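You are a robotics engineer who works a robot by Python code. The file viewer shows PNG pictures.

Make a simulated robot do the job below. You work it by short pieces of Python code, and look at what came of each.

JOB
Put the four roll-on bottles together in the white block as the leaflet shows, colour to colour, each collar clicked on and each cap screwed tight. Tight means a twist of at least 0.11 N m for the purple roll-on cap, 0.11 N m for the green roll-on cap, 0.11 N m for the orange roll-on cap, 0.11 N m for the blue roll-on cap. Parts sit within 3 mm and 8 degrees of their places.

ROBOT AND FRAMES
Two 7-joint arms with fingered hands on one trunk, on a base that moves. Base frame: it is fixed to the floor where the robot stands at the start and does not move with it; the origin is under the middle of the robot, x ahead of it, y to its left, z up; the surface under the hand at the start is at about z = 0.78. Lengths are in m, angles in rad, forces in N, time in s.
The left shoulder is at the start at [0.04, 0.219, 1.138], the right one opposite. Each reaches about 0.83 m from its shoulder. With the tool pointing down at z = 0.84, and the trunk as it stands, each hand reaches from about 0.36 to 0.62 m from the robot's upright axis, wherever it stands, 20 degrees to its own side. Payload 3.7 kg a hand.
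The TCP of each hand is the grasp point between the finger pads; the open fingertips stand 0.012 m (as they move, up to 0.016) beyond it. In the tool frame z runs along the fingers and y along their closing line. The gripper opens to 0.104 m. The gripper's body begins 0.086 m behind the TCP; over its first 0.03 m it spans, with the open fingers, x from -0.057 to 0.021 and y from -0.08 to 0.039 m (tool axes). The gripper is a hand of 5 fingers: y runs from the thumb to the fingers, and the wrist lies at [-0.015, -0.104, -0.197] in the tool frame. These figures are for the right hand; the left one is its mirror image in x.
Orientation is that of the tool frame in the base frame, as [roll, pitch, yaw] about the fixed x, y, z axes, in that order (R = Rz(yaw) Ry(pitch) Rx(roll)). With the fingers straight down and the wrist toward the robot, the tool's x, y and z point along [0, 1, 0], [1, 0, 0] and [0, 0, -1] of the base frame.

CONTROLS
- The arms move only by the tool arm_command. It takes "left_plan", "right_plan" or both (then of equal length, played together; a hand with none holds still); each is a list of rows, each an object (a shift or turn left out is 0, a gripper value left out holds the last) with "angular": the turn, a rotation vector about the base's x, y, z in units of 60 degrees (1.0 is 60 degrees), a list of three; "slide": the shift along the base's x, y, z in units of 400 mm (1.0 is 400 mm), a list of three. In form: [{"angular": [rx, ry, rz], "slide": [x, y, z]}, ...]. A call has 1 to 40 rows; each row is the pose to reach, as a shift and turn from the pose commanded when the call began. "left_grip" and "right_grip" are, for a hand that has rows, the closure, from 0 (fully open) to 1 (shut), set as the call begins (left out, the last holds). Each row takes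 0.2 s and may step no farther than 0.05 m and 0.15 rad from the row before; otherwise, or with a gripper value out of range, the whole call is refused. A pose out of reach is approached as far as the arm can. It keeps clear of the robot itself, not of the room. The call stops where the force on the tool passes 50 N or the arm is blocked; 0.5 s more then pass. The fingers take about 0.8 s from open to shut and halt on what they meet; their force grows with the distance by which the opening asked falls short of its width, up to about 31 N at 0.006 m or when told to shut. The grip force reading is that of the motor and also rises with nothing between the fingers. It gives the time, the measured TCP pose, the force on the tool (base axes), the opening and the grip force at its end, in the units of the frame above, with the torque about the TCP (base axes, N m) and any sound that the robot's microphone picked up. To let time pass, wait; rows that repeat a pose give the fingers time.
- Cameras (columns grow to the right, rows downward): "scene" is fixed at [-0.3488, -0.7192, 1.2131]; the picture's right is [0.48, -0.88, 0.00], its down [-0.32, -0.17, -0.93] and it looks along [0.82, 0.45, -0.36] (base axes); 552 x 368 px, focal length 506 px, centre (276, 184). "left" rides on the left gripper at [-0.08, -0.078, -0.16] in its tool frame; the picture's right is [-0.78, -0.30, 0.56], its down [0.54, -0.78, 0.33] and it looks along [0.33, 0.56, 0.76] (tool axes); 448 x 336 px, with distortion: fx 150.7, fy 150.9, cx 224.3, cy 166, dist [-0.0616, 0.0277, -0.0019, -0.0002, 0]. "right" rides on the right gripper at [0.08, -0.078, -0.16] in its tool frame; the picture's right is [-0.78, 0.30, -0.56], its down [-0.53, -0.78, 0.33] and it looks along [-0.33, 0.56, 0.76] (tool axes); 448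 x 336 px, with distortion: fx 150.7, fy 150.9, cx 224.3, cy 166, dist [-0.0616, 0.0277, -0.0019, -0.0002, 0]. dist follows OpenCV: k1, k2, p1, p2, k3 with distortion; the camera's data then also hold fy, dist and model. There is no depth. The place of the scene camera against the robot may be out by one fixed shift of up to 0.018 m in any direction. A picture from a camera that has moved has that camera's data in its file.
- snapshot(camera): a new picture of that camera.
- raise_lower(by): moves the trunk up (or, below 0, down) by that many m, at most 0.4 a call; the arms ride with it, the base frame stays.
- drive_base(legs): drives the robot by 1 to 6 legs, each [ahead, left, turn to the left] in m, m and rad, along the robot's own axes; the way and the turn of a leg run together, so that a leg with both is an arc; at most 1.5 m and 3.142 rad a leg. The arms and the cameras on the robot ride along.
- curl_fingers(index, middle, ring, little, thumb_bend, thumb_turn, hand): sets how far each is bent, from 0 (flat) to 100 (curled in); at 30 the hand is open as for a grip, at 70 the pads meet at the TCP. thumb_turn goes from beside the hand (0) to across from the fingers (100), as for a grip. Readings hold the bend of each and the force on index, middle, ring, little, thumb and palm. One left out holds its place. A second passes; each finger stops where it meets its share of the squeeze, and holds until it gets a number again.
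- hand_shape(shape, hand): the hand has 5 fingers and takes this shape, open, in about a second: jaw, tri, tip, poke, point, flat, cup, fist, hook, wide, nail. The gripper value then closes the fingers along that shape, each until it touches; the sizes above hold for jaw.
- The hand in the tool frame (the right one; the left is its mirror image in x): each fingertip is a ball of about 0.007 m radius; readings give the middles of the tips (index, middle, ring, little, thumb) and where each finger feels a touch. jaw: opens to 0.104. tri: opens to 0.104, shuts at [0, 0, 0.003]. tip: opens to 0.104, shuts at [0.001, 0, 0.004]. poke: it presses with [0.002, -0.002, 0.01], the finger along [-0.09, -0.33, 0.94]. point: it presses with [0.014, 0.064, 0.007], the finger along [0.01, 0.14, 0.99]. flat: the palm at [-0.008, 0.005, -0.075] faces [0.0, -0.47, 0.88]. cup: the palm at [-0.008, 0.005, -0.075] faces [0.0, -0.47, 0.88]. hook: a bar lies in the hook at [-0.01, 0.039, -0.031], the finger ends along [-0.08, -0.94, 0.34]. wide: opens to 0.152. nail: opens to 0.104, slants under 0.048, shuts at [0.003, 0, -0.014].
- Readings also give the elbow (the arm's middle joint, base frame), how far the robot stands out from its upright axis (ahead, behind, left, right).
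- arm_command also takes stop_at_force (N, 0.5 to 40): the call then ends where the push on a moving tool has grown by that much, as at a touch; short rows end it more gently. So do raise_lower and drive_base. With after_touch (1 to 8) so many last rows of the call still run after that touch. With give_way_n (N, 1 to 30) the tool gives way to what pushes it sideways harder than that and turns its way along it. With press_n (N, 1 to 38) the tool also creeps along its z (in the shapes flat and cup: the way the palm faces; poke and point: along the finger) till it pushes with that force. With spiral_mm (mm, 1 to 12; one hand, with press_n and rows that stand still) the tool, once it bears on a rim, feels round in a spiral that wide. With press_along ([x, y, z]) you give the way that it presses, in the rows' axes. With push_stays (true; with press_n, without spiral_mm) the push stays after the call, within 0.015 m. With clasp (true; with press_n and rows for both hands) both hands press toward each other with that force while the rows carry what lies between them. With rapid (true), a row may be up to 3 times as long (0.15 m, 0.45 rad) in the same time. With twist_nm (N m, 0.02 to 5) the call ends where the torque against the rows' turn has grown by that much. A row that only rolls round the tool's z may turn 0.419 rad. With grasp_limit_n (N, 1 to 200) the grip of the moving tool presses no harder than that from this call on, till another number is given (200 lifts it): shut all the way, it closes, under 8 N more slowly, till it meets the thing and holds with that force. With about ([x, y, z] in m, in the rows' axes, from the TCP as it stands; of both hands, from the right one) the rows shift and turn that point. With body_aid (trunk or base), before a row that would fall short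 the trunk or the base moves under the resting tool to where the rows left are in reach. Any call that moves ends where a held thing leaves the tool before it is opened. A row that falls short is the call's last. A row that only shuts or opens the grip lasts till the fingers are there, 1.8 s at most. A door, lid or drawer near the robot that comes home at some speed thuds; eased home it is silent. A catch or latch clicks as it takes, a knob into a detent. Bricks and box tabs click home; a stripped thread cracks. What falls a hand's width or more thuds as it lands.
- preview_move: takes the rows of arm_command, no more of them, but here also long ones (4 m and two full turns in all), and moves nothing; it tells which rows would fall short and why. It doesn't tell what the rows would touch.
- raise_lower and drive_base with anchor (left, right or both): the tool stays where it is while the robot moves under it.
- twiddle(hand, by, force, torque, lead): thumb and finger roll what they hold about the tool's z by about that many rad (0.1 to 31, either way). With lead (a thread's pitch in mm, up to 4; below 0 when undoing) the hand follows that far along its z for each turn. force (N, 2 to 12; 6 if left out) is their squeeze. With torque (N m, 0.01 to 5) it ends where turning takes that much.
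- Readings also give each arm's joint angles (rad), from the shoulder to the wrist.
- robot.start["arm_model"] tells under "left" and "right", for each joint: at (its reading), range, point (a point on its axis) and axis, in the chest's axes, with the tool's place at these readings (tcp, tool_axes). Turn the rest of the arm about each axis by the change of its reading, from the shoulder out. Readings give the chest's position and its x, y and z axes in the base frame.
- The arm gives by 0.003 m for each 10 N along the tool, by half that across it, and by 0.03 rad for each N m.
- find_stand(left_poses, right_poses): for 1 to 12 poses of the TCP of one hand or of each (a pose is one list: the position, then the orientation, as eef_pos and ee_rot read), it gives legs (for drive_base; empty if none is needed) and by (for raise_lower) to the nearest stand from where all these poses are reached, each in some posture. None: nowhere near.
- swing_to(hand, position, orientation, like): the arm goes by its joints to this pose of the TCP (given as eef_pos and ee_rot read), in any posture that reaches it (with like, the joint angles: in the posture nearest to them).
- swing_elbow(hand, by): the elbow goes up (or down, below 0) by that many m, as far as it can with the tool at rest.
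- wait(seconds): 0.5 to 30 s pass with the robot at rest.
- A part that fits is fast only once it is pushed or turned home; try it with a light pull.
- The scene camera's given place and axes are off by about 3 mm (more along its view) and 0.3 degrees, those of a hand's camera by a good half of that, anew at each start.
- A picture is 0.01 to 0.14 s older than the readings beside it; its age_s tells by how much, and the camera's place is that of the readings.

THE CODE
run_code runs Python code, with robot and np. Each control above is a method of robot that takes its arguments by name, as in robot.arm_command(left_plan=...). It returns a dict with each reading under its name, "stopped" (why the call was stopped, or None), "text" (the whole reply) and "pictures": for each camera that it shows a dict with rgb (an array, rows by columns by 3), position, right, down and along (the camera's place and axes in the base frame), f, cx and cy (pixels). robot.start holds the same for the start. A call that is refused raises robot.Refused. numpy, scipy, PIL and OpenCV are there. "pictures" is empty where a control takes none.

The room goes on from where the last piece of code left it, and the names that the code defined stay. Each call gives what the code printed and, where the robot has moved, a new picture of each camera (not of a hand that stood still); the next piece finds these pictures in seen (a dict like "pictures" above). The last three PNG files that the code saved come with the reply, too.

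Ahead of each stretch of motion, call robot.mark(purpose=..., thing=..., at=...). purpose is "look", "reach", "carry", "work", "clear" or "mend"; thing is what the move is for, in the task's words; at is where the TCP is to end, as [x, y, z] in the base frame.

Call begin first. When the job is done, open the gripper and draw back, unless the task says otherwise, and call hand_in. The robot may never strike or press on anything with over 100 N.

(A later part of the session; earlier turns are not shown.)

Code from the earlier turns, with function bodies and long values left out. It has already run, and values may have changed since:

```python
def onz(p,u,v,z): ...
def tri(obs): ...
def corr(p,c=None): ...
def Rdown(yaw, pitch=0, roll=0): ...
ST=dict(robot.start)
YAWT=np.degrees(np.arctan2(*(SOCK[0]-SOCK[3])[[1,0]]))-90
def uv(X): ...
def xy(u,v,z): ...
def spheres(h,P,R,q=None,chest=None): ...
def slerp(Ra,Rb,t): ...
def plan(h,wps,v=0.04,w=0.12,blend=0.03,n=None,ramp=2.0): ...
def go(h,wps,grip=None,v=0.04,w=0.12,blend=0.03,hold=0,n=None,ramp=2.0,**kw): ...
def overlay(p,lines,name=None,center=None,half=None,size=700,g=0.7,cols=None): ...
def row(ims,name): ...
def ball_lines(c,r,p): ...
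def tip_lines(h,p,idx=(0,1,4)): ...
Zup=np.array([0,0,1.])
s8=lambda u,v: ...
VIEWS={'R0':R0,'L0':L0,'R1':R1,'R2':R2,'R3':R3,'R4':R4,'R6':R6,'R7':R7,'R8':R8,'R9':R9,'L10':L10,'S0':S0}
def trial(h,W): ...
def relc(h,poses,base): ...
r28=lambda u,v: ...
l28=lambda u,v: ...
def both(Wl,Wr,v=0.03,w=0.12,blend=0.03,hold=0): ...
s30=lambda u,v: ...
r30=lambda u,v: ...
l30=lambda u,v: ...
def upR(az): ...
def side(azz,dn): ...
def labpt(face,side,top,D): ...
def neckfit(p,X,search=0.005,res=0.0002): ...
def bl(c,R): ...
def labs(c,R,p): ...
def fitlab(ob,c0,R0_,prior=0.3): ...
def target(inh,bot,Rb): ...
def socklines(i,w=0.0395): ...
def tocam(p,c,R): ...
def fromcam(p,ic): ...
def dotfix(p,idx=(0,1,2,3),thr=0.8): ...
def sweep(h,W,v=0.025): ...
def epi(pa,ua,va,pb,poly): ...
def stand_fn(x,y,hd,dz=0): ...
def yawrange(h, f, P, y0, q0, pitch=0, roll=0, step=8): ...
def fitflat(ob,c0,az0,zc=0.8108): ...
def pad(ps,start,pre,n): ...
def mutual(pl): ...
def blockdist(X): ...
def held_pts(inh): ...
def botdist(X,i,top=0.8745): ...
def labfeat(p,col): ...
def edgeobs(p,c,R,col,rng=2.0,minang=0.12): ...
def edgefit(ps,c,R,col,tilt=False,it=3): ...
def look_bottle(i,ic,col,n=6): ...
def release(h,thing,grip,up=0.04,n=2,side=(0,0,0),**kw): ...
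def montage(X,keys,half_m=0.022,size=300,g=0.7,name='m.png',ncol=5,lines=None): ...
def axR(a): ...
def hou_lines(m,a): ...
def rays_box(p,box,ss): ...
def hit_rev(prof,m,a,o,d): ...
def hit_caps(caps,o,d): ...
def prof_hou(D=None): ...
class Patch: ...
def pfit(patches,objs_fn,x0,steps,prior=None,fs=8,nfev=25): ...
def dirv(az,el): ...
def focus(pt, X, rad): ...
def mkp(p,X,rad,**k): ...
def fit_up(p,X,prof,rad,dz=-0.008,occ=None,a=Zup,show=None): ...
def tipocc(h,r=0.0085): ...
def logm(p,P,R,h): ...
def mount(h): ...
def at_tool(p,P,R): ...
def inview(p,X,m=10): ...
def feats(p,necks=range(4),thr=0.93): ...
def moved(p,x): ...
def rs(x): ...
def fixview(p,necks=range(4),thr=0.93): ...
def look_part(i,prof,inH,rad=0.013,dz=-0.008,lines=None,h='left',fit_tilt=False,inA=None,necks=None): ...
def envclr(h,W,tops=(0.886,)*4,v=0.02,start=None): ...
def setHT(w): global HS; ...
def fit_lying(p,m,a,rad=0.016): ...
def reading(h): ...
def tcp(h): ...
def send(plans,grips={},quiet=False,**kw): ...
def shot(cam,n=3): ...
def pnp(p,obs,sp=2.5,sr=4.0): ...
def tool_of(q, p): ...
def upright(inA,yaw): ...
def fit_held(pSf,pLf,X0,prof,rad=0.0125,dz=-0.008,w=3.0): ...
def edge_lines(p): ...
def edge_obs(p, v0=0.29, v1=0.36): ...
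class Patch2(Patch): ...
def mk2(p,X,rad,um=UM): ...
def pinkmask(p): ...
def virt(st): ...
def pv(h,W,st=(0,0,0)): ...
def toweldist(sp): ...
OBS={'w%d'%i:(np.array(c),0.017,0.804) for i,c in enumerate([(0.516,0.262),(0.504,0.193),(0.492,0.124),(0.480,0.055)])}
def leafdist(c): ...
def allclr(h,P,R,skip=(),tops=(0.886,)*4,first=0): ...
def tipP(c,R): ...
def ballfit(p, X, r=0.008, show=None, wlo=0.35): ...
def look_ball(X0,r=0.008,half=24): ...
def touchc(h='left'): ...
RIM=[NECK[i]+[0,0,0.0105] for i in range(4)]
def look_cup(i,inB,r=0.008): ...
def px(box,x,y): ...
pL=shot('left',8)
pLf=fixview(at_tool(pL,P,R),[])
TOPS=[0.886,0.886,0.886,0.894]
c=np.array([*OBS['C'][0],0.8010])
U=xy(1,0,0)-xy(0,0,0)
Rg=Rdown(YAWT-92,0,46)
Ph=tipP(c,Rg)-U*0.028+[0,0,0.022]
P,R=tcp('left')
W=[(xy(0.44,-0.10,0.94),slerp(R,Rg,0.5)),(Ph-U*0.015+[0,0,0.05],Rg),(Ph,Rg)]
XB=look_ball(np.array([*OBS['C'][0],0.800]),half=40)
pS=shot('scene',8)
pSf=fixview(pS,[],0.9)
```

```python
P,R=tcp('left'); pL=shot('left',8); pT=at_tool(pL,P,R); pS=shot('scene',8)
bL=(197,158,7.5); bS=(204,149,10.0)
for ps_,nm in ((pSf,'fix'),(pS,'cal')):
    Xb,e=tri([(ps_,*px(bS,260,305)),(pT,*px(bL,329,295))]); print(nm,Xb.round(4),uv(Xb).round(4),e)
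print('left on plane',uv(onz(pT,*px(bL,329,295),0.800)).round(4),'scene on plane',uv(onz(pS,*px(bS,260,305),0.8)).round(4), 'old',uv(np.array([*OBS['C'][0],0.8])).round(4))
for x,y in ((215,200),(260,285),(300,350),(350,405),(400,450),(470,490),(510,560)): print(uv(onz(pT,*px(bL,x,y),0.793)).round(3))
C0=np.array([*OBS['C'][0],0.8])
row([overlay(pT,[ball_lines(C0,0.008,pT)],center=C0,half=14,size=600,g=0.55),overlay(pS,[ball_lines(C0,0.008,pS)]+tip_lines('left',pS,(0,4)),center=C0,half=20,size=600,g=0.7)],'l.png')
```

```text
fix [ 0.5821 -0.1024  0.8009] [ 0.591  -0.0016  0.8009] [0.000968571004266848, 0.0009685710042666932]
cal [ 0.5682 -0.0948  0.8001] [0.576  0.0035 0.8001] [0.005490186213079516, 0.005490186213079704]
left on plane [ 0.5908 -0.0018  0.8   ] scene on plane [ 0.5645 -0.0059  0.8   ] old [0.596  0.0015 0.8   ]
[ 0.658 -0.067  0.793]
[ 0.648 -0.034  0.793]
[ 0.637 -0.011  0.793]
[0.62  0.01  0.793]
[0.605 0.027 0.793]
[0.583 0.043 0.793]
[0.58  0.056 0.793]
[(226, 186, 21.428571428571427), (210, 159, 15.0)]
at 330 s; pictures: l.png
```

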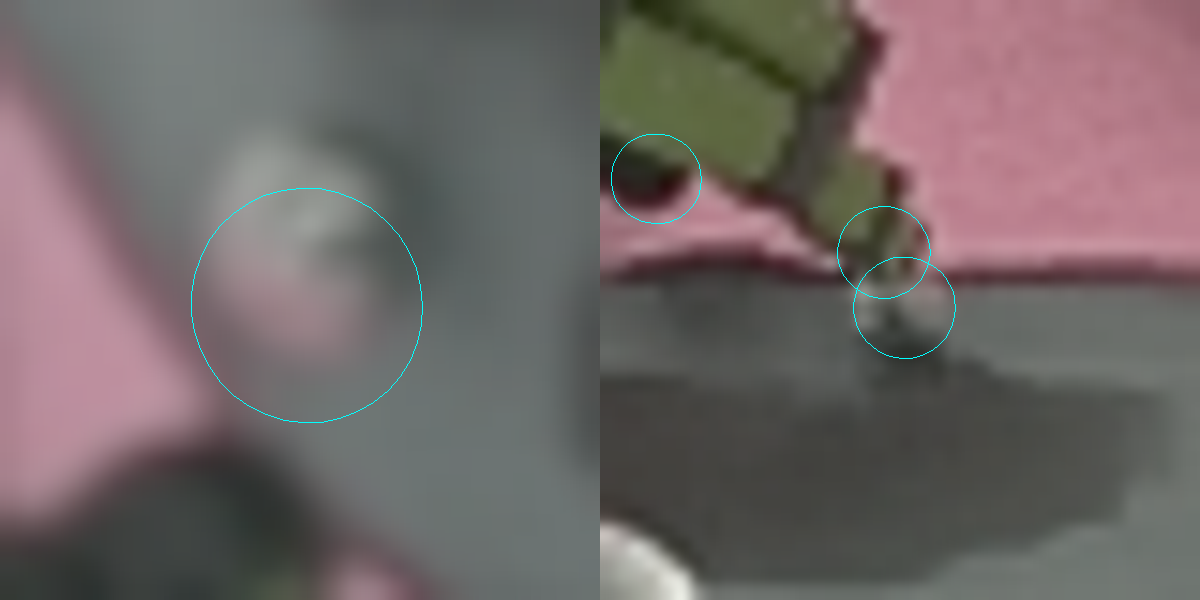

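```python
pTc=corr(pT); pSc=corr(pS); b2=(226,186,21.428571428571427)
for ps_,nm in ((pSf,'fix'),(pSc,'cal')):
    Xb,e=tri([(ps_,229.6,179.1),(pTc,*px(b2,325,252))]); print(nm,Xb.round(4),uv(Xb).round(4),e)
print('left on plane',uv(onz(pTc,*px(b2,325,252),0.800)).round(4),'scene on plane',uv(onz(pSc,229.6,179.1,0.8)).round(4))
for x,y in ((215,200),(260,285),(300,350),(350,405),(400,450),(470,490),(510,560)): print(uv(onz(pTc,*px(bL,x,y),0.793)).round(3))
```

```text
fix [ 0.584  -0.1014  0.7997] [ 5.927e-01 -3.000e-04  7.997e-01] [0.0010987884651601858, 0.0010987884651602543]
cal [ 0.5842 -0.1015  0.7998] [ 5.930e-01 -4.000e-04  7.998e-01] [0.0012559583642128545, 0.0012559583642130106]
left on plane [0.5892 0.001  0.8   ] scene on plane [0.5953 0.0015 0.8   ]
[ 0.657 -0.065  0.793]
[ 0.646 -0.032  0.793]
[ 0.636 -0.009  0.793]
[0.619 0.012 0.793]
[0.604 0.028 0.793]
[0.582 0.044 0.793]
[0.579 0.057 0.793]
at 330 s; pictures: none, as the robot has not moved
```

```python
XB=xy(0.593,0.0005,0.800); Pg=XB+[0,0,0.001]-Rg@[-0.0005,-0.0006,0.0038]
r=go('left',[(Pg-U*0.008+[0,0,0.010],Rg),(Pg,Rg)],grip=0.72,v=0.007,ramp=1.0,blend=0.004,stop_at_force=2.5)
P,R=tcp('left'); pL=shot('left',8); pT=at_tool(pL,P,R); pS=shot('scene',8)
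row([overlay(pT,[ball_lines(XB,0.008,pT)]+tip_lines('left',pT,(0,4)),center=XB,half=24,size=600,g=0.5),overlay(pS,[ball_lines(XB,0.008,pS)]+tip_lines('left',pS,(0,4)),center=XB,half=16,size=600,g=0.7)],'l.png')
row([overlay(pT,[],center=XB,half=24,size=600,g=0.5),overlay(pS,[],center=XB,half=16,size=600,g=0.7)],'s.png')
```

```text
est left [ 0.5818 -0.1008  0.804 ] reading-commanded [-0.4 -0.2 -0.1]
t 332.3 stopped: None
  left pos [0.5815, -0.101, 0.8039] rot [3.14, -0.799, -0.208] F [0.7, -0.3, -0.4] T [0.01, 0.01, -0.01] w 0.0276 gf 0.1 ff [0.0, 0.0, 0.1, 0.0, 0.0, 0.0] q [1.36, 0.27, -1.9, 1.52, 0.51, -0.34, -0.04]
  > left joints allow a turn about the tool's z of: [0.524, -1.396]
[(205, 171, 12.5), (213, 163, 18.75)]
[(205, 171, 12.5), (213, 163, 18.75)]
at 332 s; pictures: scene, left, l.png, s.png
```

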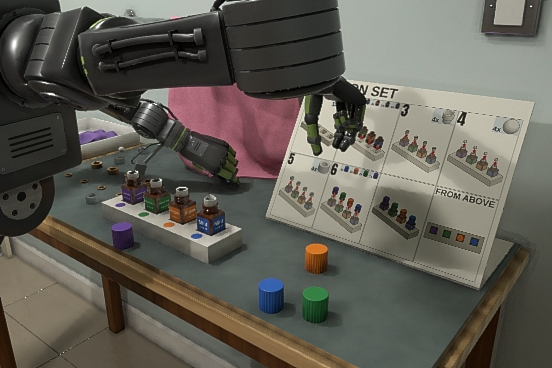

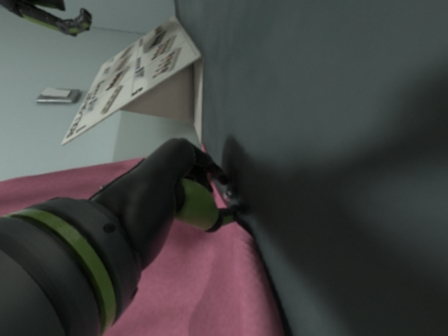

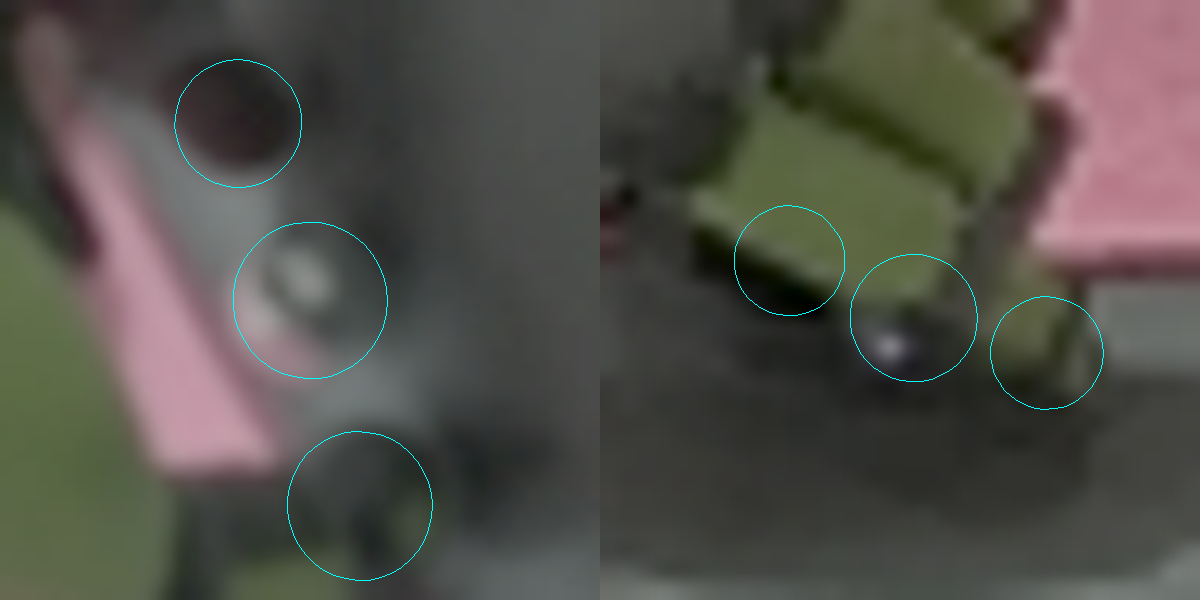

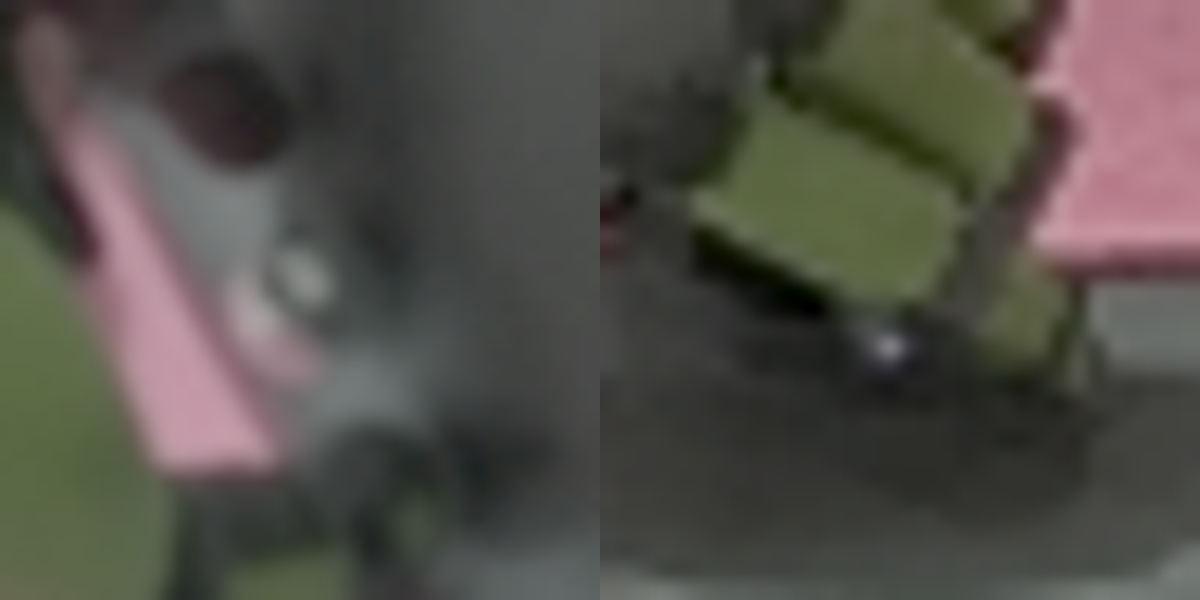

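```python
P,R=tcp('left')
r=send({'left':[(P,R)]*5},{'left':1.0},grasp_limit_n=6)
P,R=tcp('left'); pL=shot('left',8); pT=at_tool(pL,P,R)
row([overlay(pT,[ball_lines(XB,0.008,pT)]+tip_lines('left',pT,(0,4)),center=XB,half=24,size=600,g=0.5),overlay(pT,[],center=XB,half=24,size=600,g=0.5)],'l.png')
```

```text
est left [ 0.5818 -0.1008  0.804 ] reading-commanded [-0.3 -0.4 -0.2]
t 333.9 stopped: None
  left pos [0.5815, -0.1012, 0.8038] rot [3.138, -0.799, -0.207] F [-0.14, -0.39, 1.05] T [-0.05, -0.02, -0.04] w 0.0136 gf 3.5 ff [4.2, 0.0, 0.0, 0.0, 3.1, 0.0] q [1.35, 0.27, -1.9, 1.52, 0.5, -0.34, -0.04]
  > left_touch: [[-0.0008, 0.0096, 0.0066], -, -, -, [0.0006, -0.0069, 0.0031]]
  > left joints allow a turn about the tool's z of: [0.524, -1.396]
[(205, 171, 12.5), (205, 171, 12.5)]
at 334 s; pictures: scene, left, l.png
```

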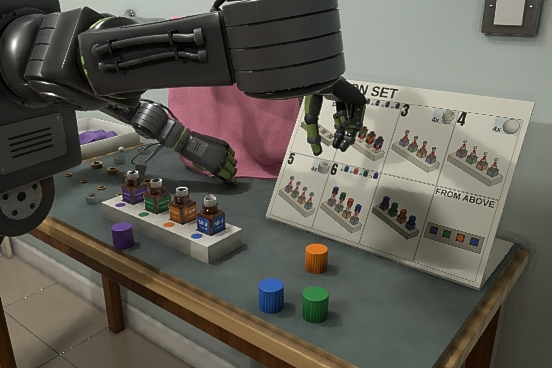

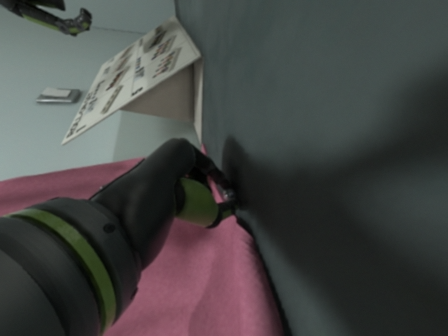

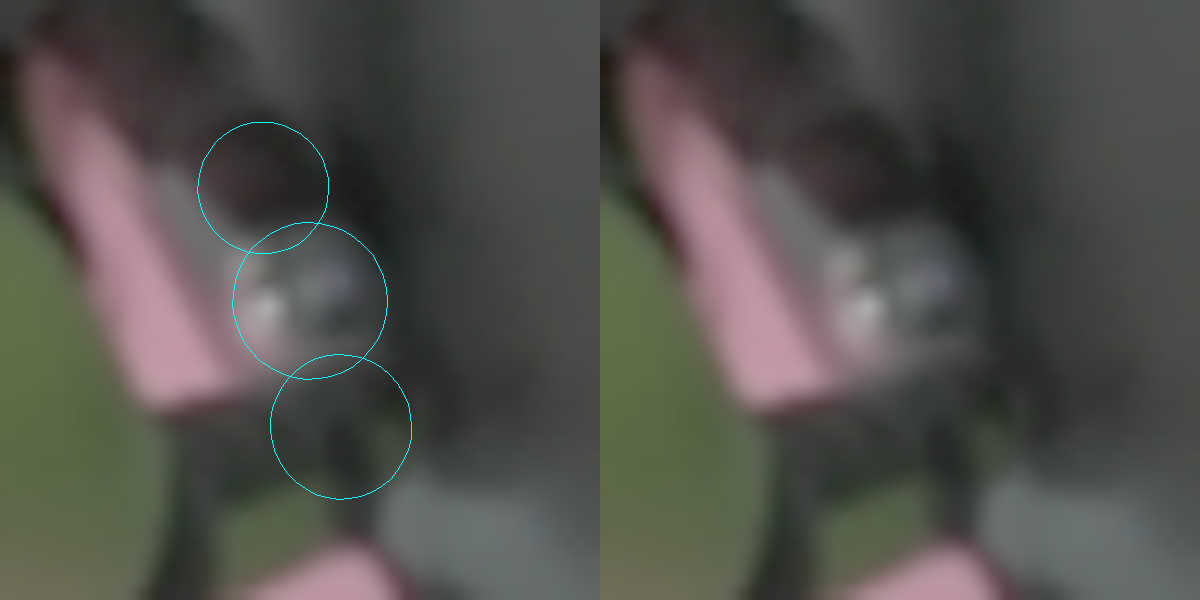

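```python
P,R=tcp('left'); inB=np.array([-0.0005,0.0,0.0054]); Rp=Rdown(-58,0,8); Pp=RIM[2]+[0,0,0.014]-Rp@inB
W=[(P-U*0.012+[0,0,0.02],R),(P-U*0.04+[0,0,0.075],R),(xy(0.43,-0.08,0.93),slerp(R,Rp,0.7)),(Pp+[0.005,0,0.010],Rp),(Pp,Rp)]
setHT(0.016); print(min(allclr('left',*p,skip=('C',),tops=TOPS) for p in plan('left',W,v=0.02)[2:])); trial('left',W)
robot.mark(purpose='carry',thing='ball',at=(Pp-[0,0,0.009]).tolist())
r=go('left',W[:1],v=0.008,ramp=1.0)
print(ST['left_touch'])
```

```text
(0.0076, 'b2', 0)
13 every row is in reach | q [ 1.35 -0.11 -1.57  2.04  0.75 -1.5   1.06] 0.0002 0.011 ('table', 3)
  est left [ 0.5701 -0.0988  0.824 ] reading-commanded [ 0.3 -0.   0.2]
t 335.0 stopped: None
  left pos [0.5703, -0.0988, 0.8242] rot [3.138, -0.799, -0.207] F [0.0, -0.5, -0.8] T [-0.01, -0.02, -0.01] w 0.0127 gf 2.8 ff [3.2, 0.1, 0.0, 0.0, 3.3, 0.0] q [1.39, 0.3, -1.88, 1.61, 0.52, -0.39, -0.02]
  > left_touch: [[0.0, 0.0068, 0.0041], -, -, -, [0.0003, -0.0086, 0.0035]]
  > left joints allow a turn about the tool's z of: [0.524, -1.571]
[[0.0, 0.0068, 0.0041], None, None, None, [0.0003, -0.0086, 0.0035]]
at 335 s; pictures: scene, left
```

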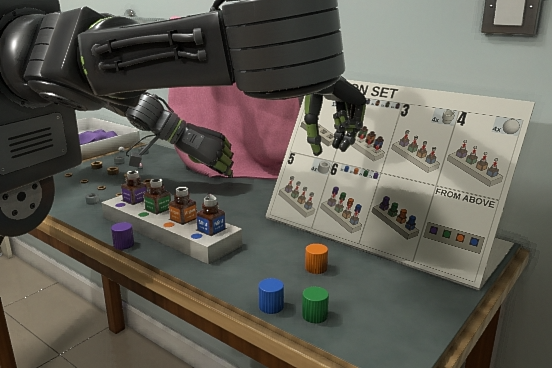

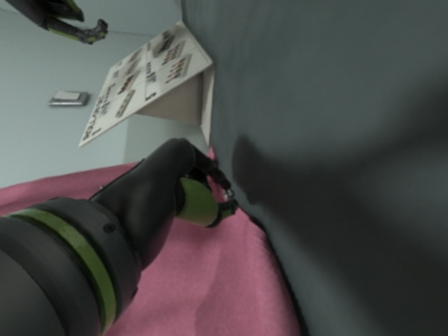

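```python
inB=np.array([0.0002,-0.0007,0.0050]); Pp=RIM[2]+[-0.001,-0.0005,0.014]-Rp@inB
W=W[1:3]+[(Pp+[0.005,0,0.010],Rp),(Pp,Rp)]
r=go('left',W,v=0.03,blend=0.025)
Xc=look_cup(2,inB)
```

```text
est left [ 0.3166 -0.1777  0.9037] reading-commanded [-1.5 -1.7  0.4]
t 338.1 stopped: None
  left pos [0.3155, -0.1789, 0.904] rot [-3.136, -0.145, 0.559] F [-1.1, 0.6, 0.2] T [-0.01, 0.01, 0.03] w 0.0121 gf 2.8 ff [2.9, 0.1, 0.0, 0.0, 2.9, 0.0] q [1.34, -0.12, -1.58, 2.03, 0.74, -1.52, 1.06]
  > left_touch: [[0.0001, 0.0086, 0.0038], -, -, -, [-0.0001, -0.0079, 0.0041]]
  > left joints allow a turn about the tool's z of: [2.094, -0.873]
fixview scene [('d', 0), ('d', 1), ('d', 3)] [-0.   0.2 -0.1 -0.   0.2  0.1] [ 0.1  0.   0.1  0.  -0.1 -0. ]
fixview left [('d', 0)] [ 1.5  0.1  0.7  0.4 -1.4 -0.6] [-0.1  0. ]
ball-rim by arm [-1.5 -1.  14.1] by hand camera [ 0.2 -0.9 15. ]
[(164, 170, 18.75), (209, 173, 12.5)]
[(164, 170, 18.75), (209, 173, 12.5)]
at 338 s; pictures: scene, left, s.png, l.png
```

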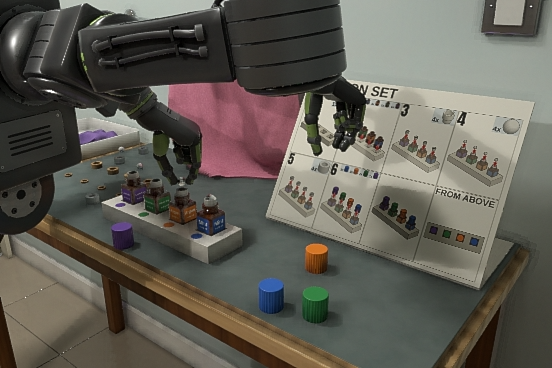

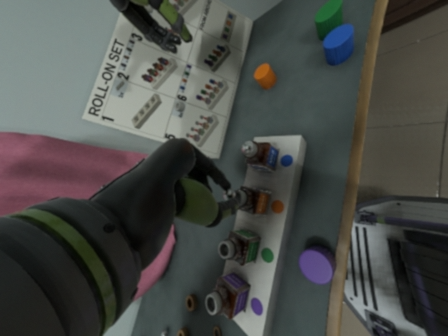

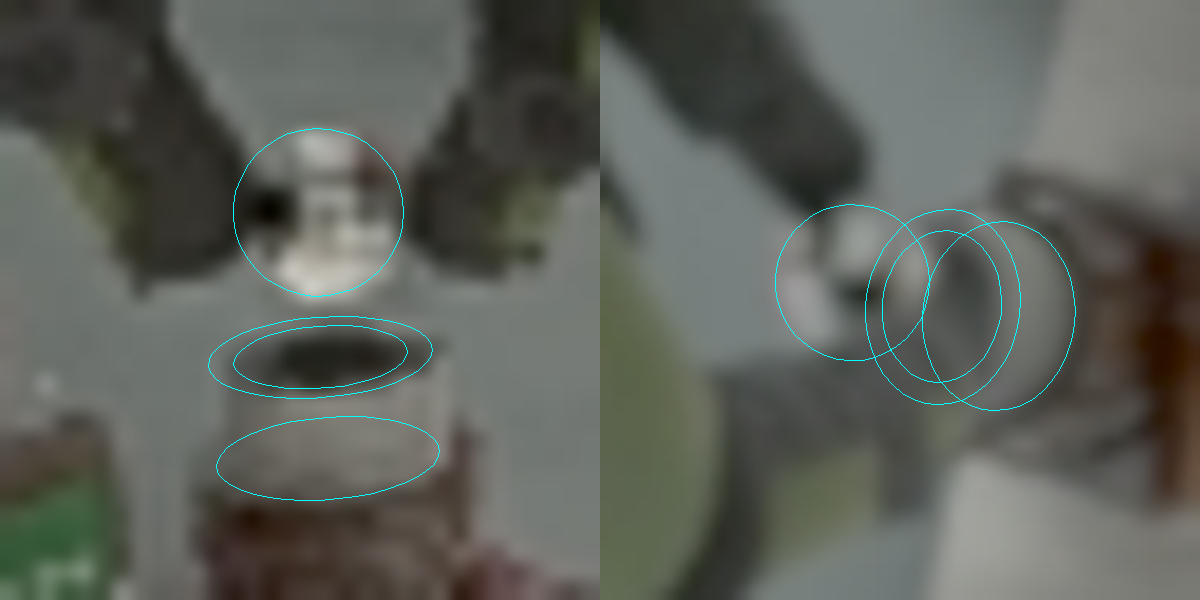

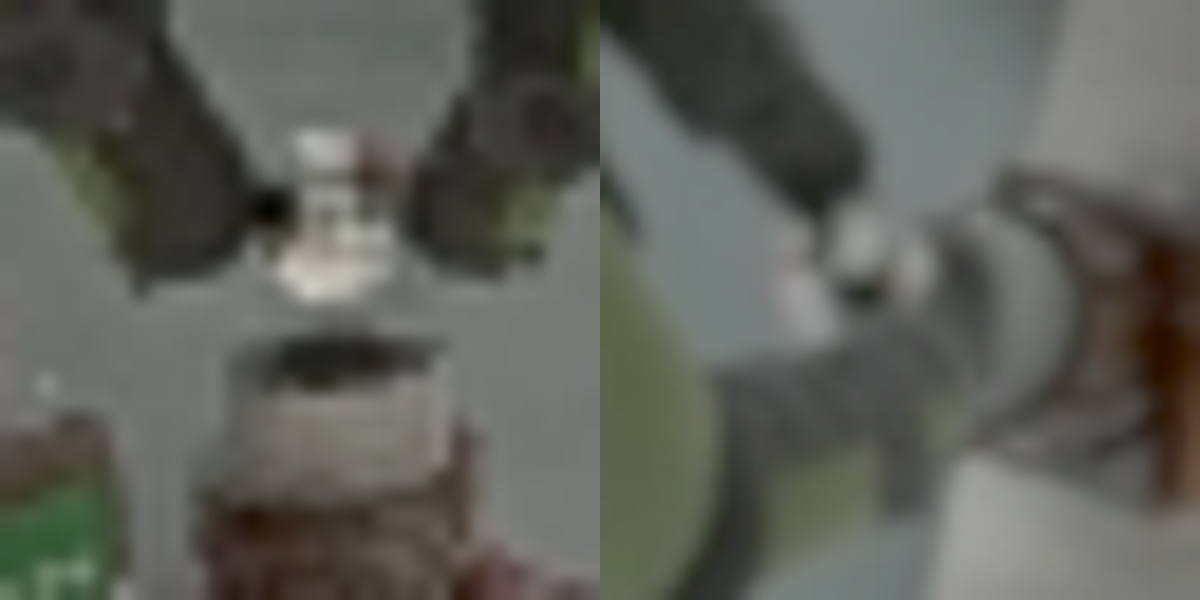

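```python
P,R=tcp('left')
r=go('left',[(P+[0,0,-0.0092],R)],v=0.003,ramp=1.0,stop_at_force=2.0)
r=release('left','ball',0.70,up=0.022,n=3)
OBS.pop('C',None); TOPS[2]=0.894; setHT(0.031)
pS=shot('scene',8); pL=shot('left',8); P,R=tcp('left')
row([overlay(pS,[],center=RIM[2]+[0,0,0.004],half=16,size=500,g=0.7),overlay(at_tool(pL,P,R),[],center=RIM[2]+[0,0,0.006],half=24,size=500,g=0.55)],'s.png')
Rg=Rdown(-92,0,12); c=np.array([*OBS['B'][0],0.8010]); Ph=tipP(c,Rg)+[0,0,0.022]
W=[(P+[0.05,0.03,0.012],slerp(R,Rg,0.15)),(Ph+[-0.02,-0.03,0.06],Rg),(Ph,Rg)]
w=min(allclr('left',*p,skip=('B',),tops=TOPS) for p in plan('left',W,v=0.02)); print(w); trial('left',W)
```

```text
est left [ 0.3168 -0.1775  0.8945] reading-commanded [0.9 0.8 0.1]
t 339.4 stopped: None
  left pos [0.3175, -0.1769, 0.8946] rot [-3.137, -0.146, 0.559] F [-0.2, -0.2, -0.3] T [0.0, 0.01, -0.02] w 0.0121 gf 2.4 ff [2.9, 0.1, 0.0, 0.0, 2.9, 0.1] q [1.35, -0.12, -1.6, 2.03, 0.73, -1.49, 1.07]
  > left_touch: [[0.0001, 0.0077, 0.0041], -, -, -, [-0.0003, -0.0075, 0.0043]]
  > left joints allow a turn about the tool's z of: [2.094, -0.873]
  est left [ 0.3167 -0.1775  0.9166] reading-commanded [-0.3  0.2  0.3]
t 341.7 stopped: None
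  left pos [0.3165, -0.1773, 0.9168] rot [-3.137, -0.146, 0.559] F [-0.2, -0.2, -0.2] T [-0.01, -0.01, -0.04] w 0.031 gf 0.1 ff [0.1, 0.0, 0.0, 0.0, 0.0, 0.0] q [1.38, -0.12, -1.54, 2.04, 0.78, -1.53, 1.06]
  > left joints allow a turn about the tool's z of: [2.094, -0.873]
[(164, 171, 15.625), (214, 173, 10.416666666666666)]
(0.0131, 'b2', 0)
14 every row is in reach | q [ 1.23  0.82 -1.45  1.53  1.83 -0.92 -1.16] 0.0002 0.024 ('table', 0)
at 342 s; pictures: scene, left, s.png
```

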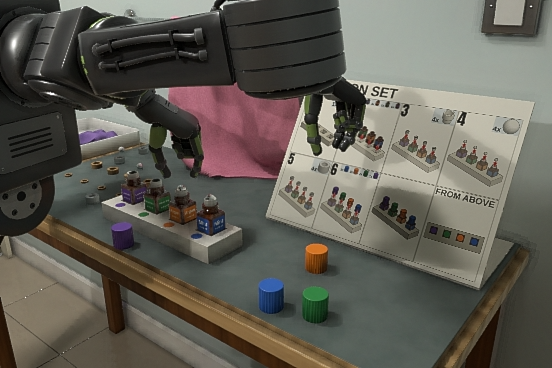

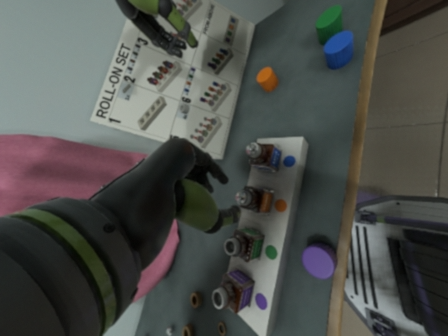

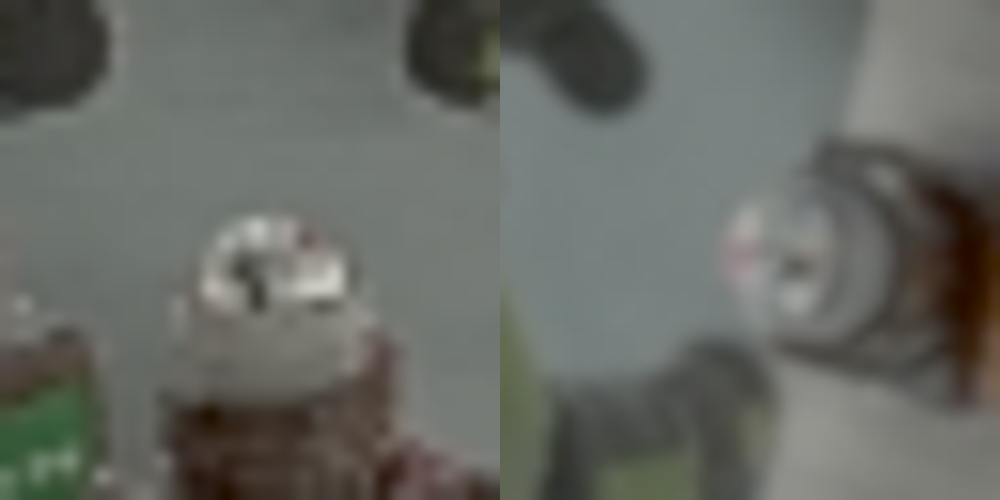

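```python
robot.mark(purpose='reach',thing='ball',at=tipP(c,Rg).tolist())
r=go('left',W,v=0.035)
XB=look_ball(np.array([*OBS['B'][0],0.800]))
```

```text
est left [0.5584 0.1542 0.8263] reading-commanded [ 0.8 -1.4 -0.8]
t 345.1 stopped: None
  left pos [0.559, 0.1532, 0.8257] rot [3.136, -0.205, -0.035] F [0.3, 0.0, 0.1] T [0.0, -0.04, -0.03] w 0.031 gf 0.1 ff [0.0, 0.1, 0.0, 0.0, 0.0, 0.0] q [1.22, 0.82, -1.43, 1.53, 1.82, -0.93, -1.15]
  > left joints allow a turn about the tool's z of: [2.443, -2.618]
ball [0.5589 0.1533 0.8   ] moved [ 0.  -1.3  0. ] score 5.54 in tool [-4.9  0.8 25.8]
[(215, 171, 12.5), (215, 171, 12.5)]
at 345 s; pictures: scene, left, l.png
```

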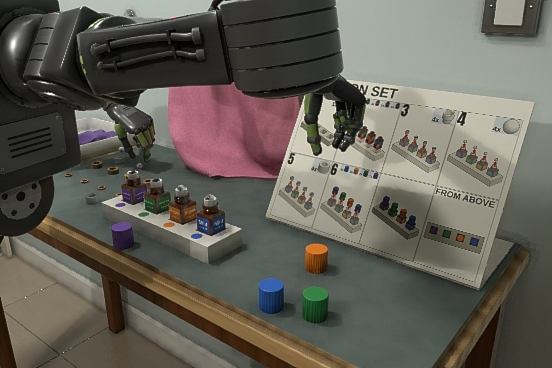

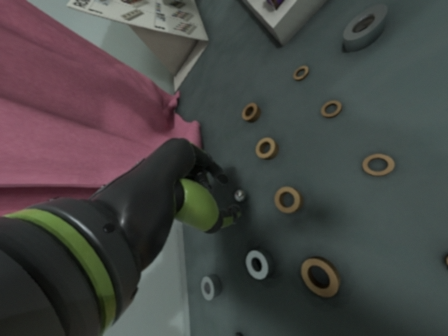

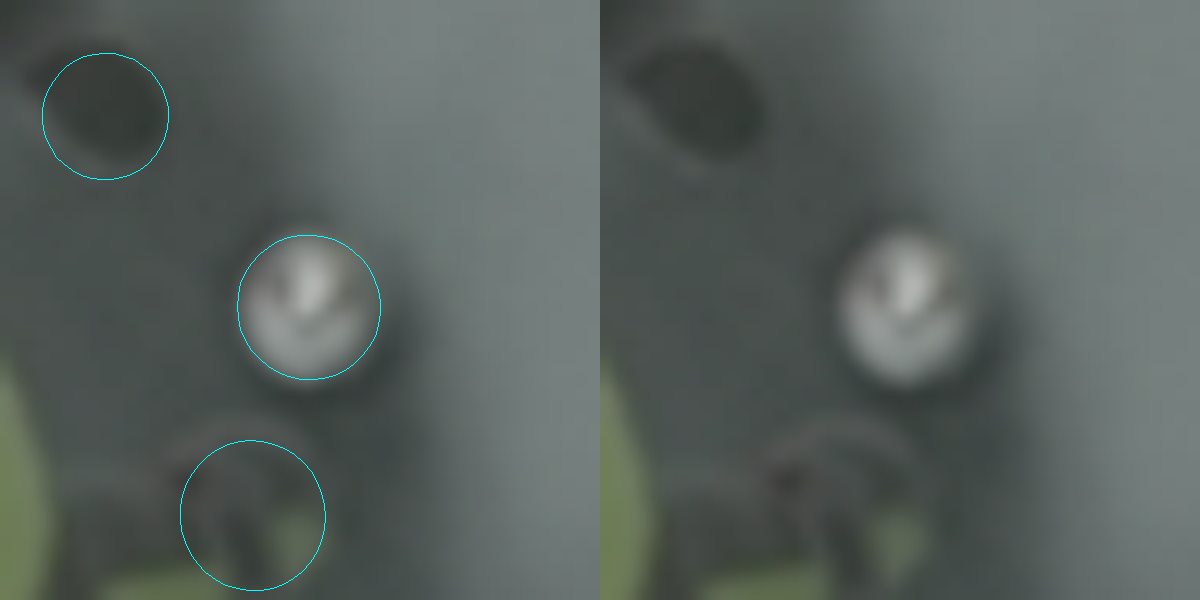

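```python
P,R=tcp('left'); VIEWS['LB']=at_tool(shot('left',8),P,R)
def take_ball(XB,Rg):
    Pg=np.array([XB[0],XB[1],0.8013])-Rg@[-0.0002,-0.0006,0.0036]
    r=go('left',[(Pg+[0,0,0.013],Rg),(Pg,Rg)],v=0.007,ramp=1.0,blend=0.004,stop_at_force=2.5)
    X=look_ball(XB); P,R=tcp('left'); t=R.T@(X-P)
    if abs(t[0]+0.0005)<0.0026 and abs(t[1])<0.005 and t[2]<0.007:
        send({'left':[(P,R)]*5},{'left':1.0},grasp_limit_n=6); return True
    print('not centred'); return False
ok=take_ball(XB,Rg)
```

```text
est left [0.5586 0.1528 0.8048] reading-commanded [ 0.9  0.  -0.4]
t 347.0 stopped: None
  left pos [0.5592, 0.1528, 0.8045] rot [3.136, -0.207, -0.035] F [-0.3, -1.2, 2.0] T [-0.05, 0.0, 0.01] w 0.031 gf 0.0 ff [1.7, 0.1, 0.1, 0.0, 0.8, 0.1] q [1.18, 0.8, -1.43, 1.51, 1.8, -0.9, -1.18]
  > left_touch: [[-0.0034, 0.0246, 0.0113], -, -, -, [-0.0037, -0.0273, 0.0122]]
  > left joints allow a turn about the tool's z of: [2.269, -3.491]
ball [0.5579 0.1543 0.8   ] moved [-1.  1.  0.] score 6.67 in tool [-1.7 -1.6  4.5]
[(206, 171, 12.5), (206, 171, 12.5)]
  est left [0.5586 0.1528 0.8047] reading-commanded [ 0.4  0.9 -0.5]
t 348.5 stopped: None
  left pos [0.559, 0.1537, 0.8043] rot [3.139, -0.204, -0.032] F [-0.69, 0.48, 2.92] T [0.07, -0.04, -0.01] w 0.013 gf 5.8 ff [4.9, 0.0, 0.0, 0.0, 7.5, 0.0] q [1.18, 0.8, -1.43, 1.51, 1.8, -0.9, -1.17]
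  > left_touch: [[-0.0019, 0.0061, 0.0029], -, -, -, [-0.0015, -0.0134, 0.0075]]
  > left joints allow a turn about the tool's z of: [2.269, -3.491]
at 349 s; pictures: scene, left, l.png
```

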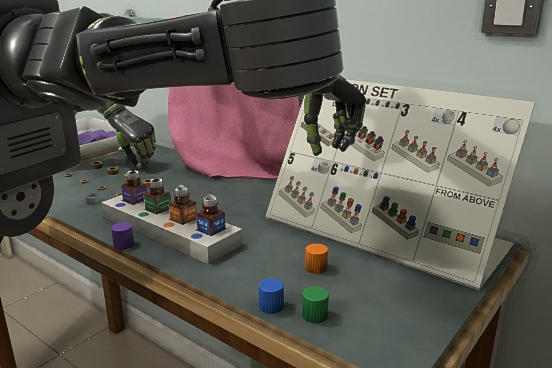

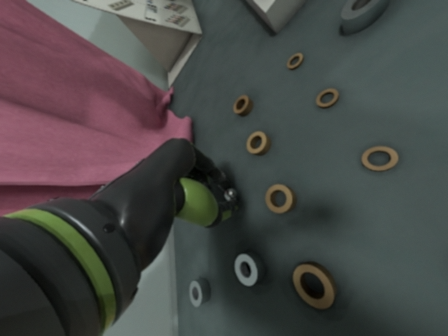

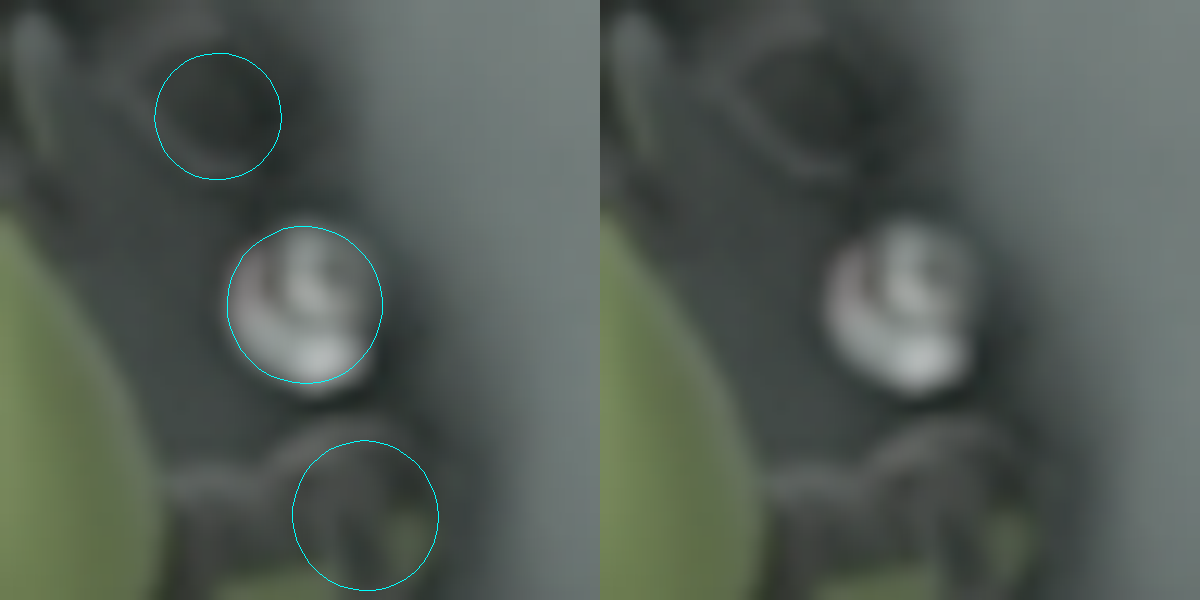

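```python
def carry_ball(i,Rp,mid=None):
    P,R=tcp('left'); inB=np.array([-0.0015,-0.0006,0.0050]); Pp=RIM[i]+[-0.001,-0.0005,0.014]-Rp@inB
    W=[(P+[-0.003,-0.003,0.04],R)]+(mid or [])+[(Pp+[0.05,0.045,0.018],slerp(R,Rp,0.85)),(Pp+[0.003,0.003,0.010],Rp),(Pp,Rp)]
    setHT(0.016); ps=plan('left',W,v=0.033,blend=0.025); w=min(allclr('left',*p,tops=TOPS,skip=('A',)) for p in ps[2:]); t=pv('left',W); print(w,t)
    if w[0]<0.003 or 'every' not in t: return None
    robot.mark(purpose='carry',thing='ball',at=(Pp-[0,0,0.009]).tolist())
    send({'left':ps}); t=ST['left_touch']
    if t[0] is None or t[4] is None: print('no ball'); return None
    m=(np.array(t[0])+t[4])/2; inB=np.array([m[0],-0.0006,0.005]); return look_cup(i,inB)
OBS.pop('B',None)
Xc=carry_ball(1,Rdown(-58,0,10))
```

```text
(0.0074, 'b1', 3) every row is in reach
  est left [ 0.3316 -0.1057  0.9037] reading-commanded [ 2.1 -0.2 -0.5]
t 351.8 stopped: None
  left pos [0.333, -0.1058, 0.9033] rot [-3.14, -0.176, 0.557] F [-0.5, -0.2, 0.3] T [0.02, 0.02, 0.0] w 0.0105 gf 6.5 ff [5.6, 0.1, 0.0, 0.0, 5.4, 0.1] q [1.33, 0.1, -1.55, 2.24, 0.74, -1.54, 1.01]
  > left_touch: [[-0.0026, 0.0061, 0.0028], -, -, -, [-0.0009, -0.0087, 0.0038]]
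  > left joints allow a turn about the tool's z of: [2.967, -1.396]
fixview scene [('d', 0), ('d', 2), ('d', 3)] [-0.1  0.1 -0.   0.   0.2  0.2] [ 0.1  0.  -0.1 -0.   0.   0. ]
fixview left [('d', 2), ('d', 3)] [ 1.5  0.5  0.   0.5 -1.1  0.4] [-0.1 -0.   0.   0.1]
ball-rim by arm [-0.6 -0.7 13.8] by hand camera [ 1.1 -0.1 14. ]
[(139, 162, 18.75), (210, 171, 12.5)]
[(139, 162, 18.75), (210, 171, 12.5)]
at 352 s; pictures: scene, left, s.png, l.png
```

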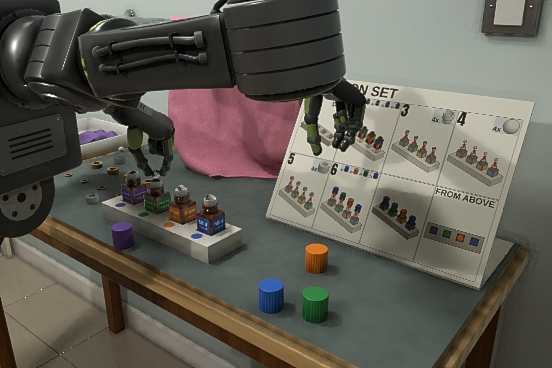

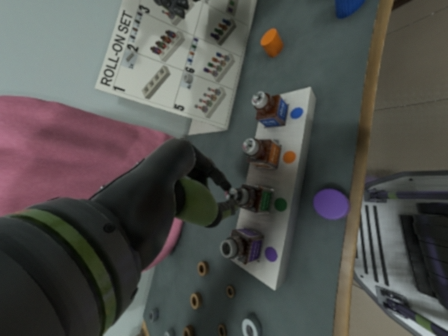

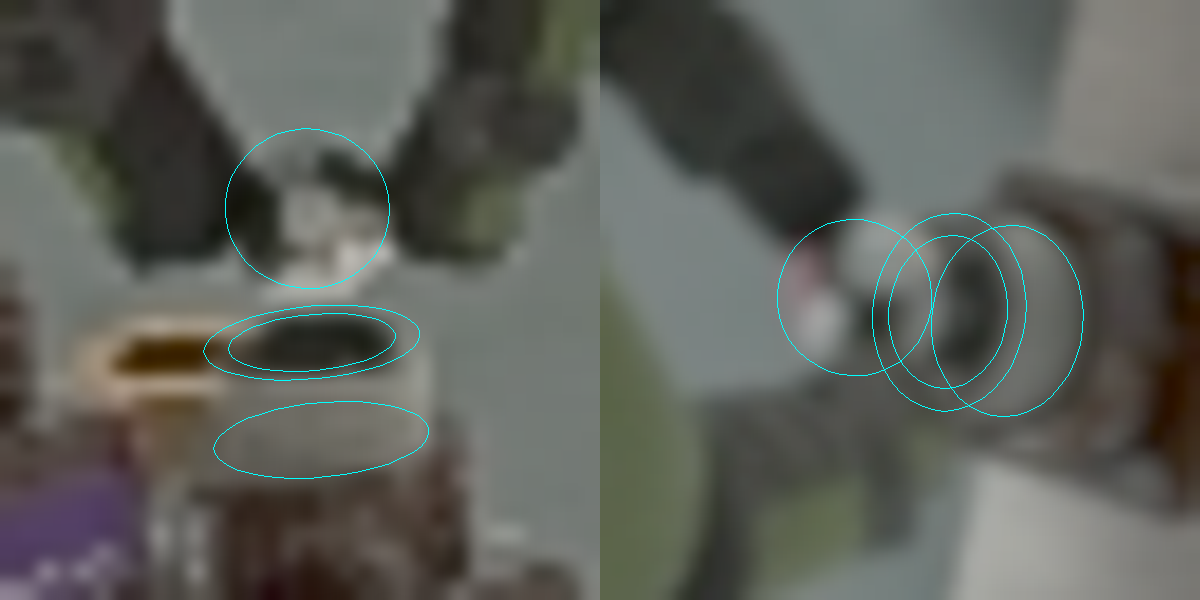

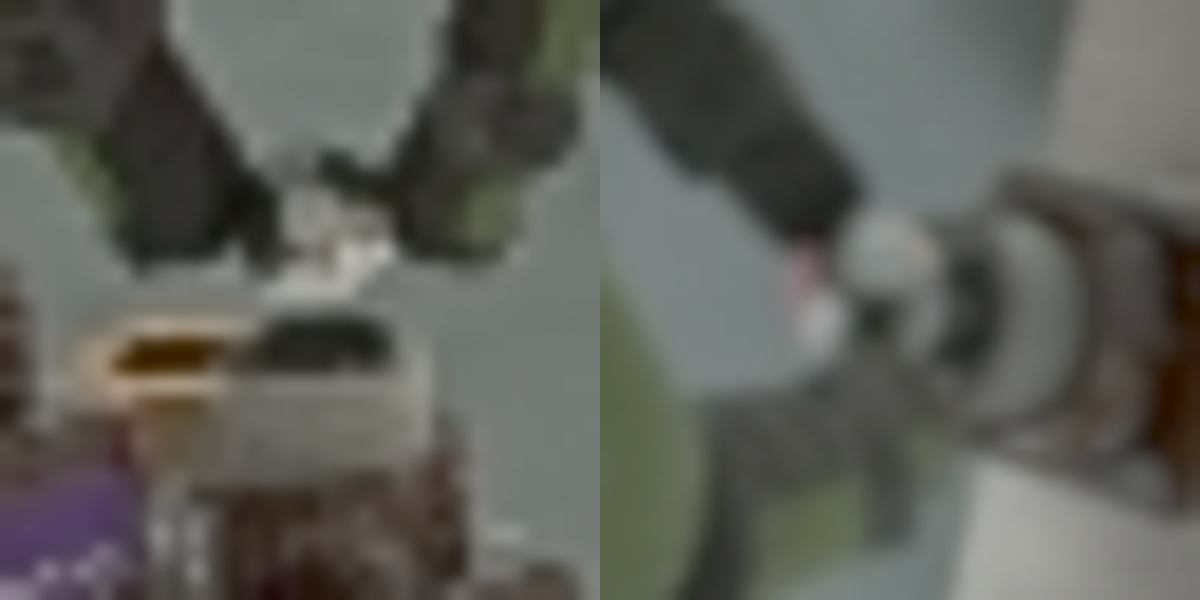

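```python
pSf,pLf=look_cup.v; bS,bL=(139,162,18.75),(210,171,12.5)
Xb,e1=tri([(pSf,*px(bS,312,224)),(pLf,*px(bL,268,292))]); Xk,e2=tri([(pSf,*px(bS,320,343)),(pLf,*px(bL,348,312))])
print(((Xb-RIM[1])*1000).round(1),((Xk-RIM[1])*1000).round(1))
d=np.clip((Xk-Xb)*0.7,-0.002,0.002); d[2]=0; P,R=tcp('left')
r=go('left',[(P+d+[0,0,-0.002],R),(P+d+[0,0,-0.0082],R)],v=0.003,ramp=1.0,blend=0.001,stop_at_force=2.0)
r=release('left','ball',0.70,up=0.022,n=3)
TOPS[1]=0.894; setHT(0.031)
pS=shot('scene',8); pL=shot('left',8); P,R=tcp('left')
row([overlay(pS,[],center=RIM[1]+[0,0,0.004],half=16,size=500,g=0.7),overlay(at_tool(pL,P,R),[],center=RIM[1]+[0,0,0.006],half=24,size=500,g=0.55)],'s.png')
Rg=Rdown(-50,0,12); c=np.array([*OBS['A'][0],0.8010]); Ph=tipP(c,Rg)+[0,0,0.022]
W=[(P+[0.06,0.06,0.015],R),(Ph+[-0.04,-0.04,0.065],Rg),(Ph,Rg)]
w=min(allclr('left',*p,skip=('A',),tops=TOPS) for p in plan('left',W,v=0.02)); print(w); trial('left',W+[(tipP(c,Rg),Rg)])
```

```text
[ 0.6 -0.8 12.6] [ 0.6 -0.1 -0.5]
  est left [ 0.3314 -0.1054  0.8951] reading-commanded [-0.7 -0.9 -2. ]
t 353.0 stopped: None
  left pos [0.3309, -0.1061, 0.8935] rot [-3.138, -0.176, 0.554] F [0.5, 0.4, 0.9] T [0.0, 0.03, -0.01] w 0.0105 gf 6.3 ff [5.9, 0.0, 0.0, 0.0, 5.5, 0.0] q [1.32, 0.11, -1.57, 2.24, 0.71, -1.53, 1.01]
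  > left_touch: [[-0.0018, 0.0075, 0.005], -, -, -, [-0.001, -0.009, 0.0037]]
  > left joints allow a turn about the tool's z of: [2.967, -1.396]
  est left [ 0.331  -0.1051  0.9175] reading-commanded [-1.5  0.9  1.2]
t 355.2 stopped: None
  left pos [0.3299, -0.1045, 0.9183] rot [-3.14, -0.176, 0.554] F [0.4, 0.6, -0.5] T [-0.03, -0.01, 0.03] w 0.0301 gf 0.0 ff [0.0, 0.0, 0.0, 0.0, 0.1, 0.1] q [1.36, 0.1, -1.53, 2.25, 0.77, -1.55, 1.02]
  > left joints allow a turn about the tool's z of: [2.967, -1.396]
[(139, 162, 15.625), (215, 172, 10.416666666666666)]
(0.0139, 'b1', 0)
17 every row is in reach | q [ 1.18  0.9  -1.42  1.29  1.6  -0.71 -0.67] 0.0001 0.002 ('table', 0)
at 355 s; pictures: scene, left, s.png
```

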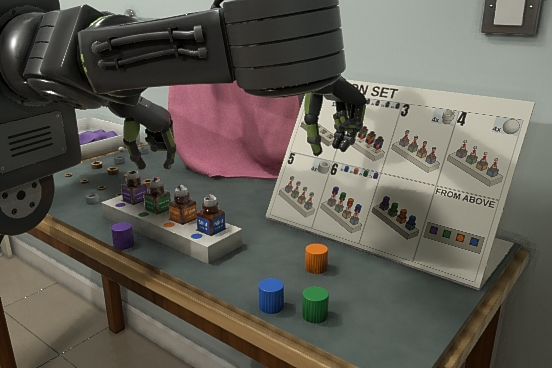

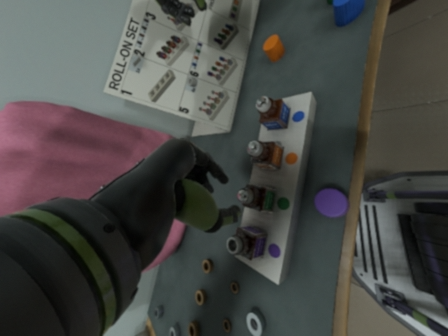

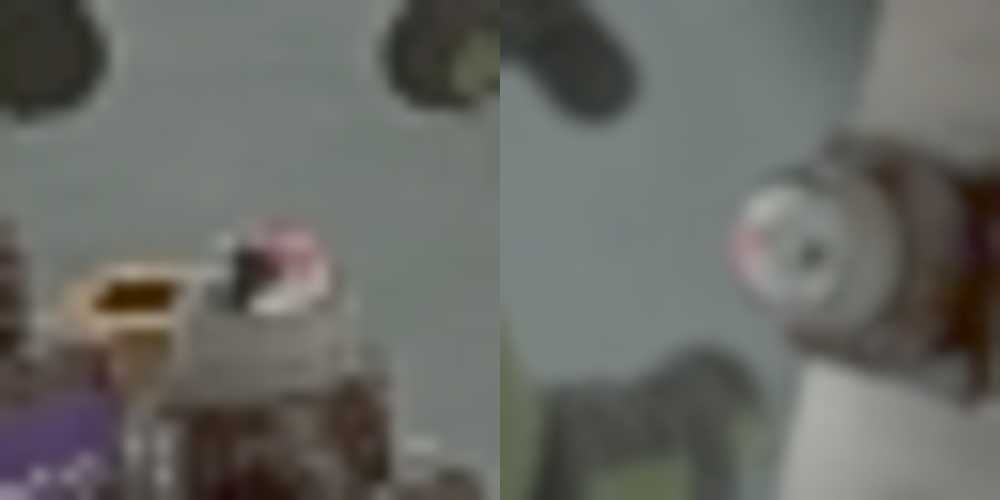

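```python
robot.mark(purpose='reach',thing='ball',at=tipP(c,Rg).tolist())
r=go('left',W,v=0.04)
XB=look_ball(np.array([*OBS['A'][0],0.800]))
P,R=tcp('left'); VIEWS['LA']=at_tool(shot('left',8),P,R)
```

```text
est left [0.6414 0.3001 0.8267] reading-commanded [-1.4  1.8  0.7]
t 358.9 stopped: None
  left pos [0.6404, 0.3013, 0.8272] rot [3.138, -0.204, 0.7] F [-0.5, 0.2, 0.0] T [0.02, 0.0, 0.02] w 0.03 gf 0.1 ff [0.1, 0.0, 0.0, 0.0, 0.0, 0.0] q [1.21, 0.93, -1.38, 1.34, 1.57, -0.76, -0.62]
  > left joints allow a turn about the tool's z of: [1.222, -3.316]
ball [0.6436 0.299  0.8   ] moved [ 1.2 -1.   0. ] score 5.8 in tool [-4.5  2.2 26.4]
[(215, 170, 12.5), (215, 170, 12.5)]
at 359 s; pictures: scene, left, l.png
```

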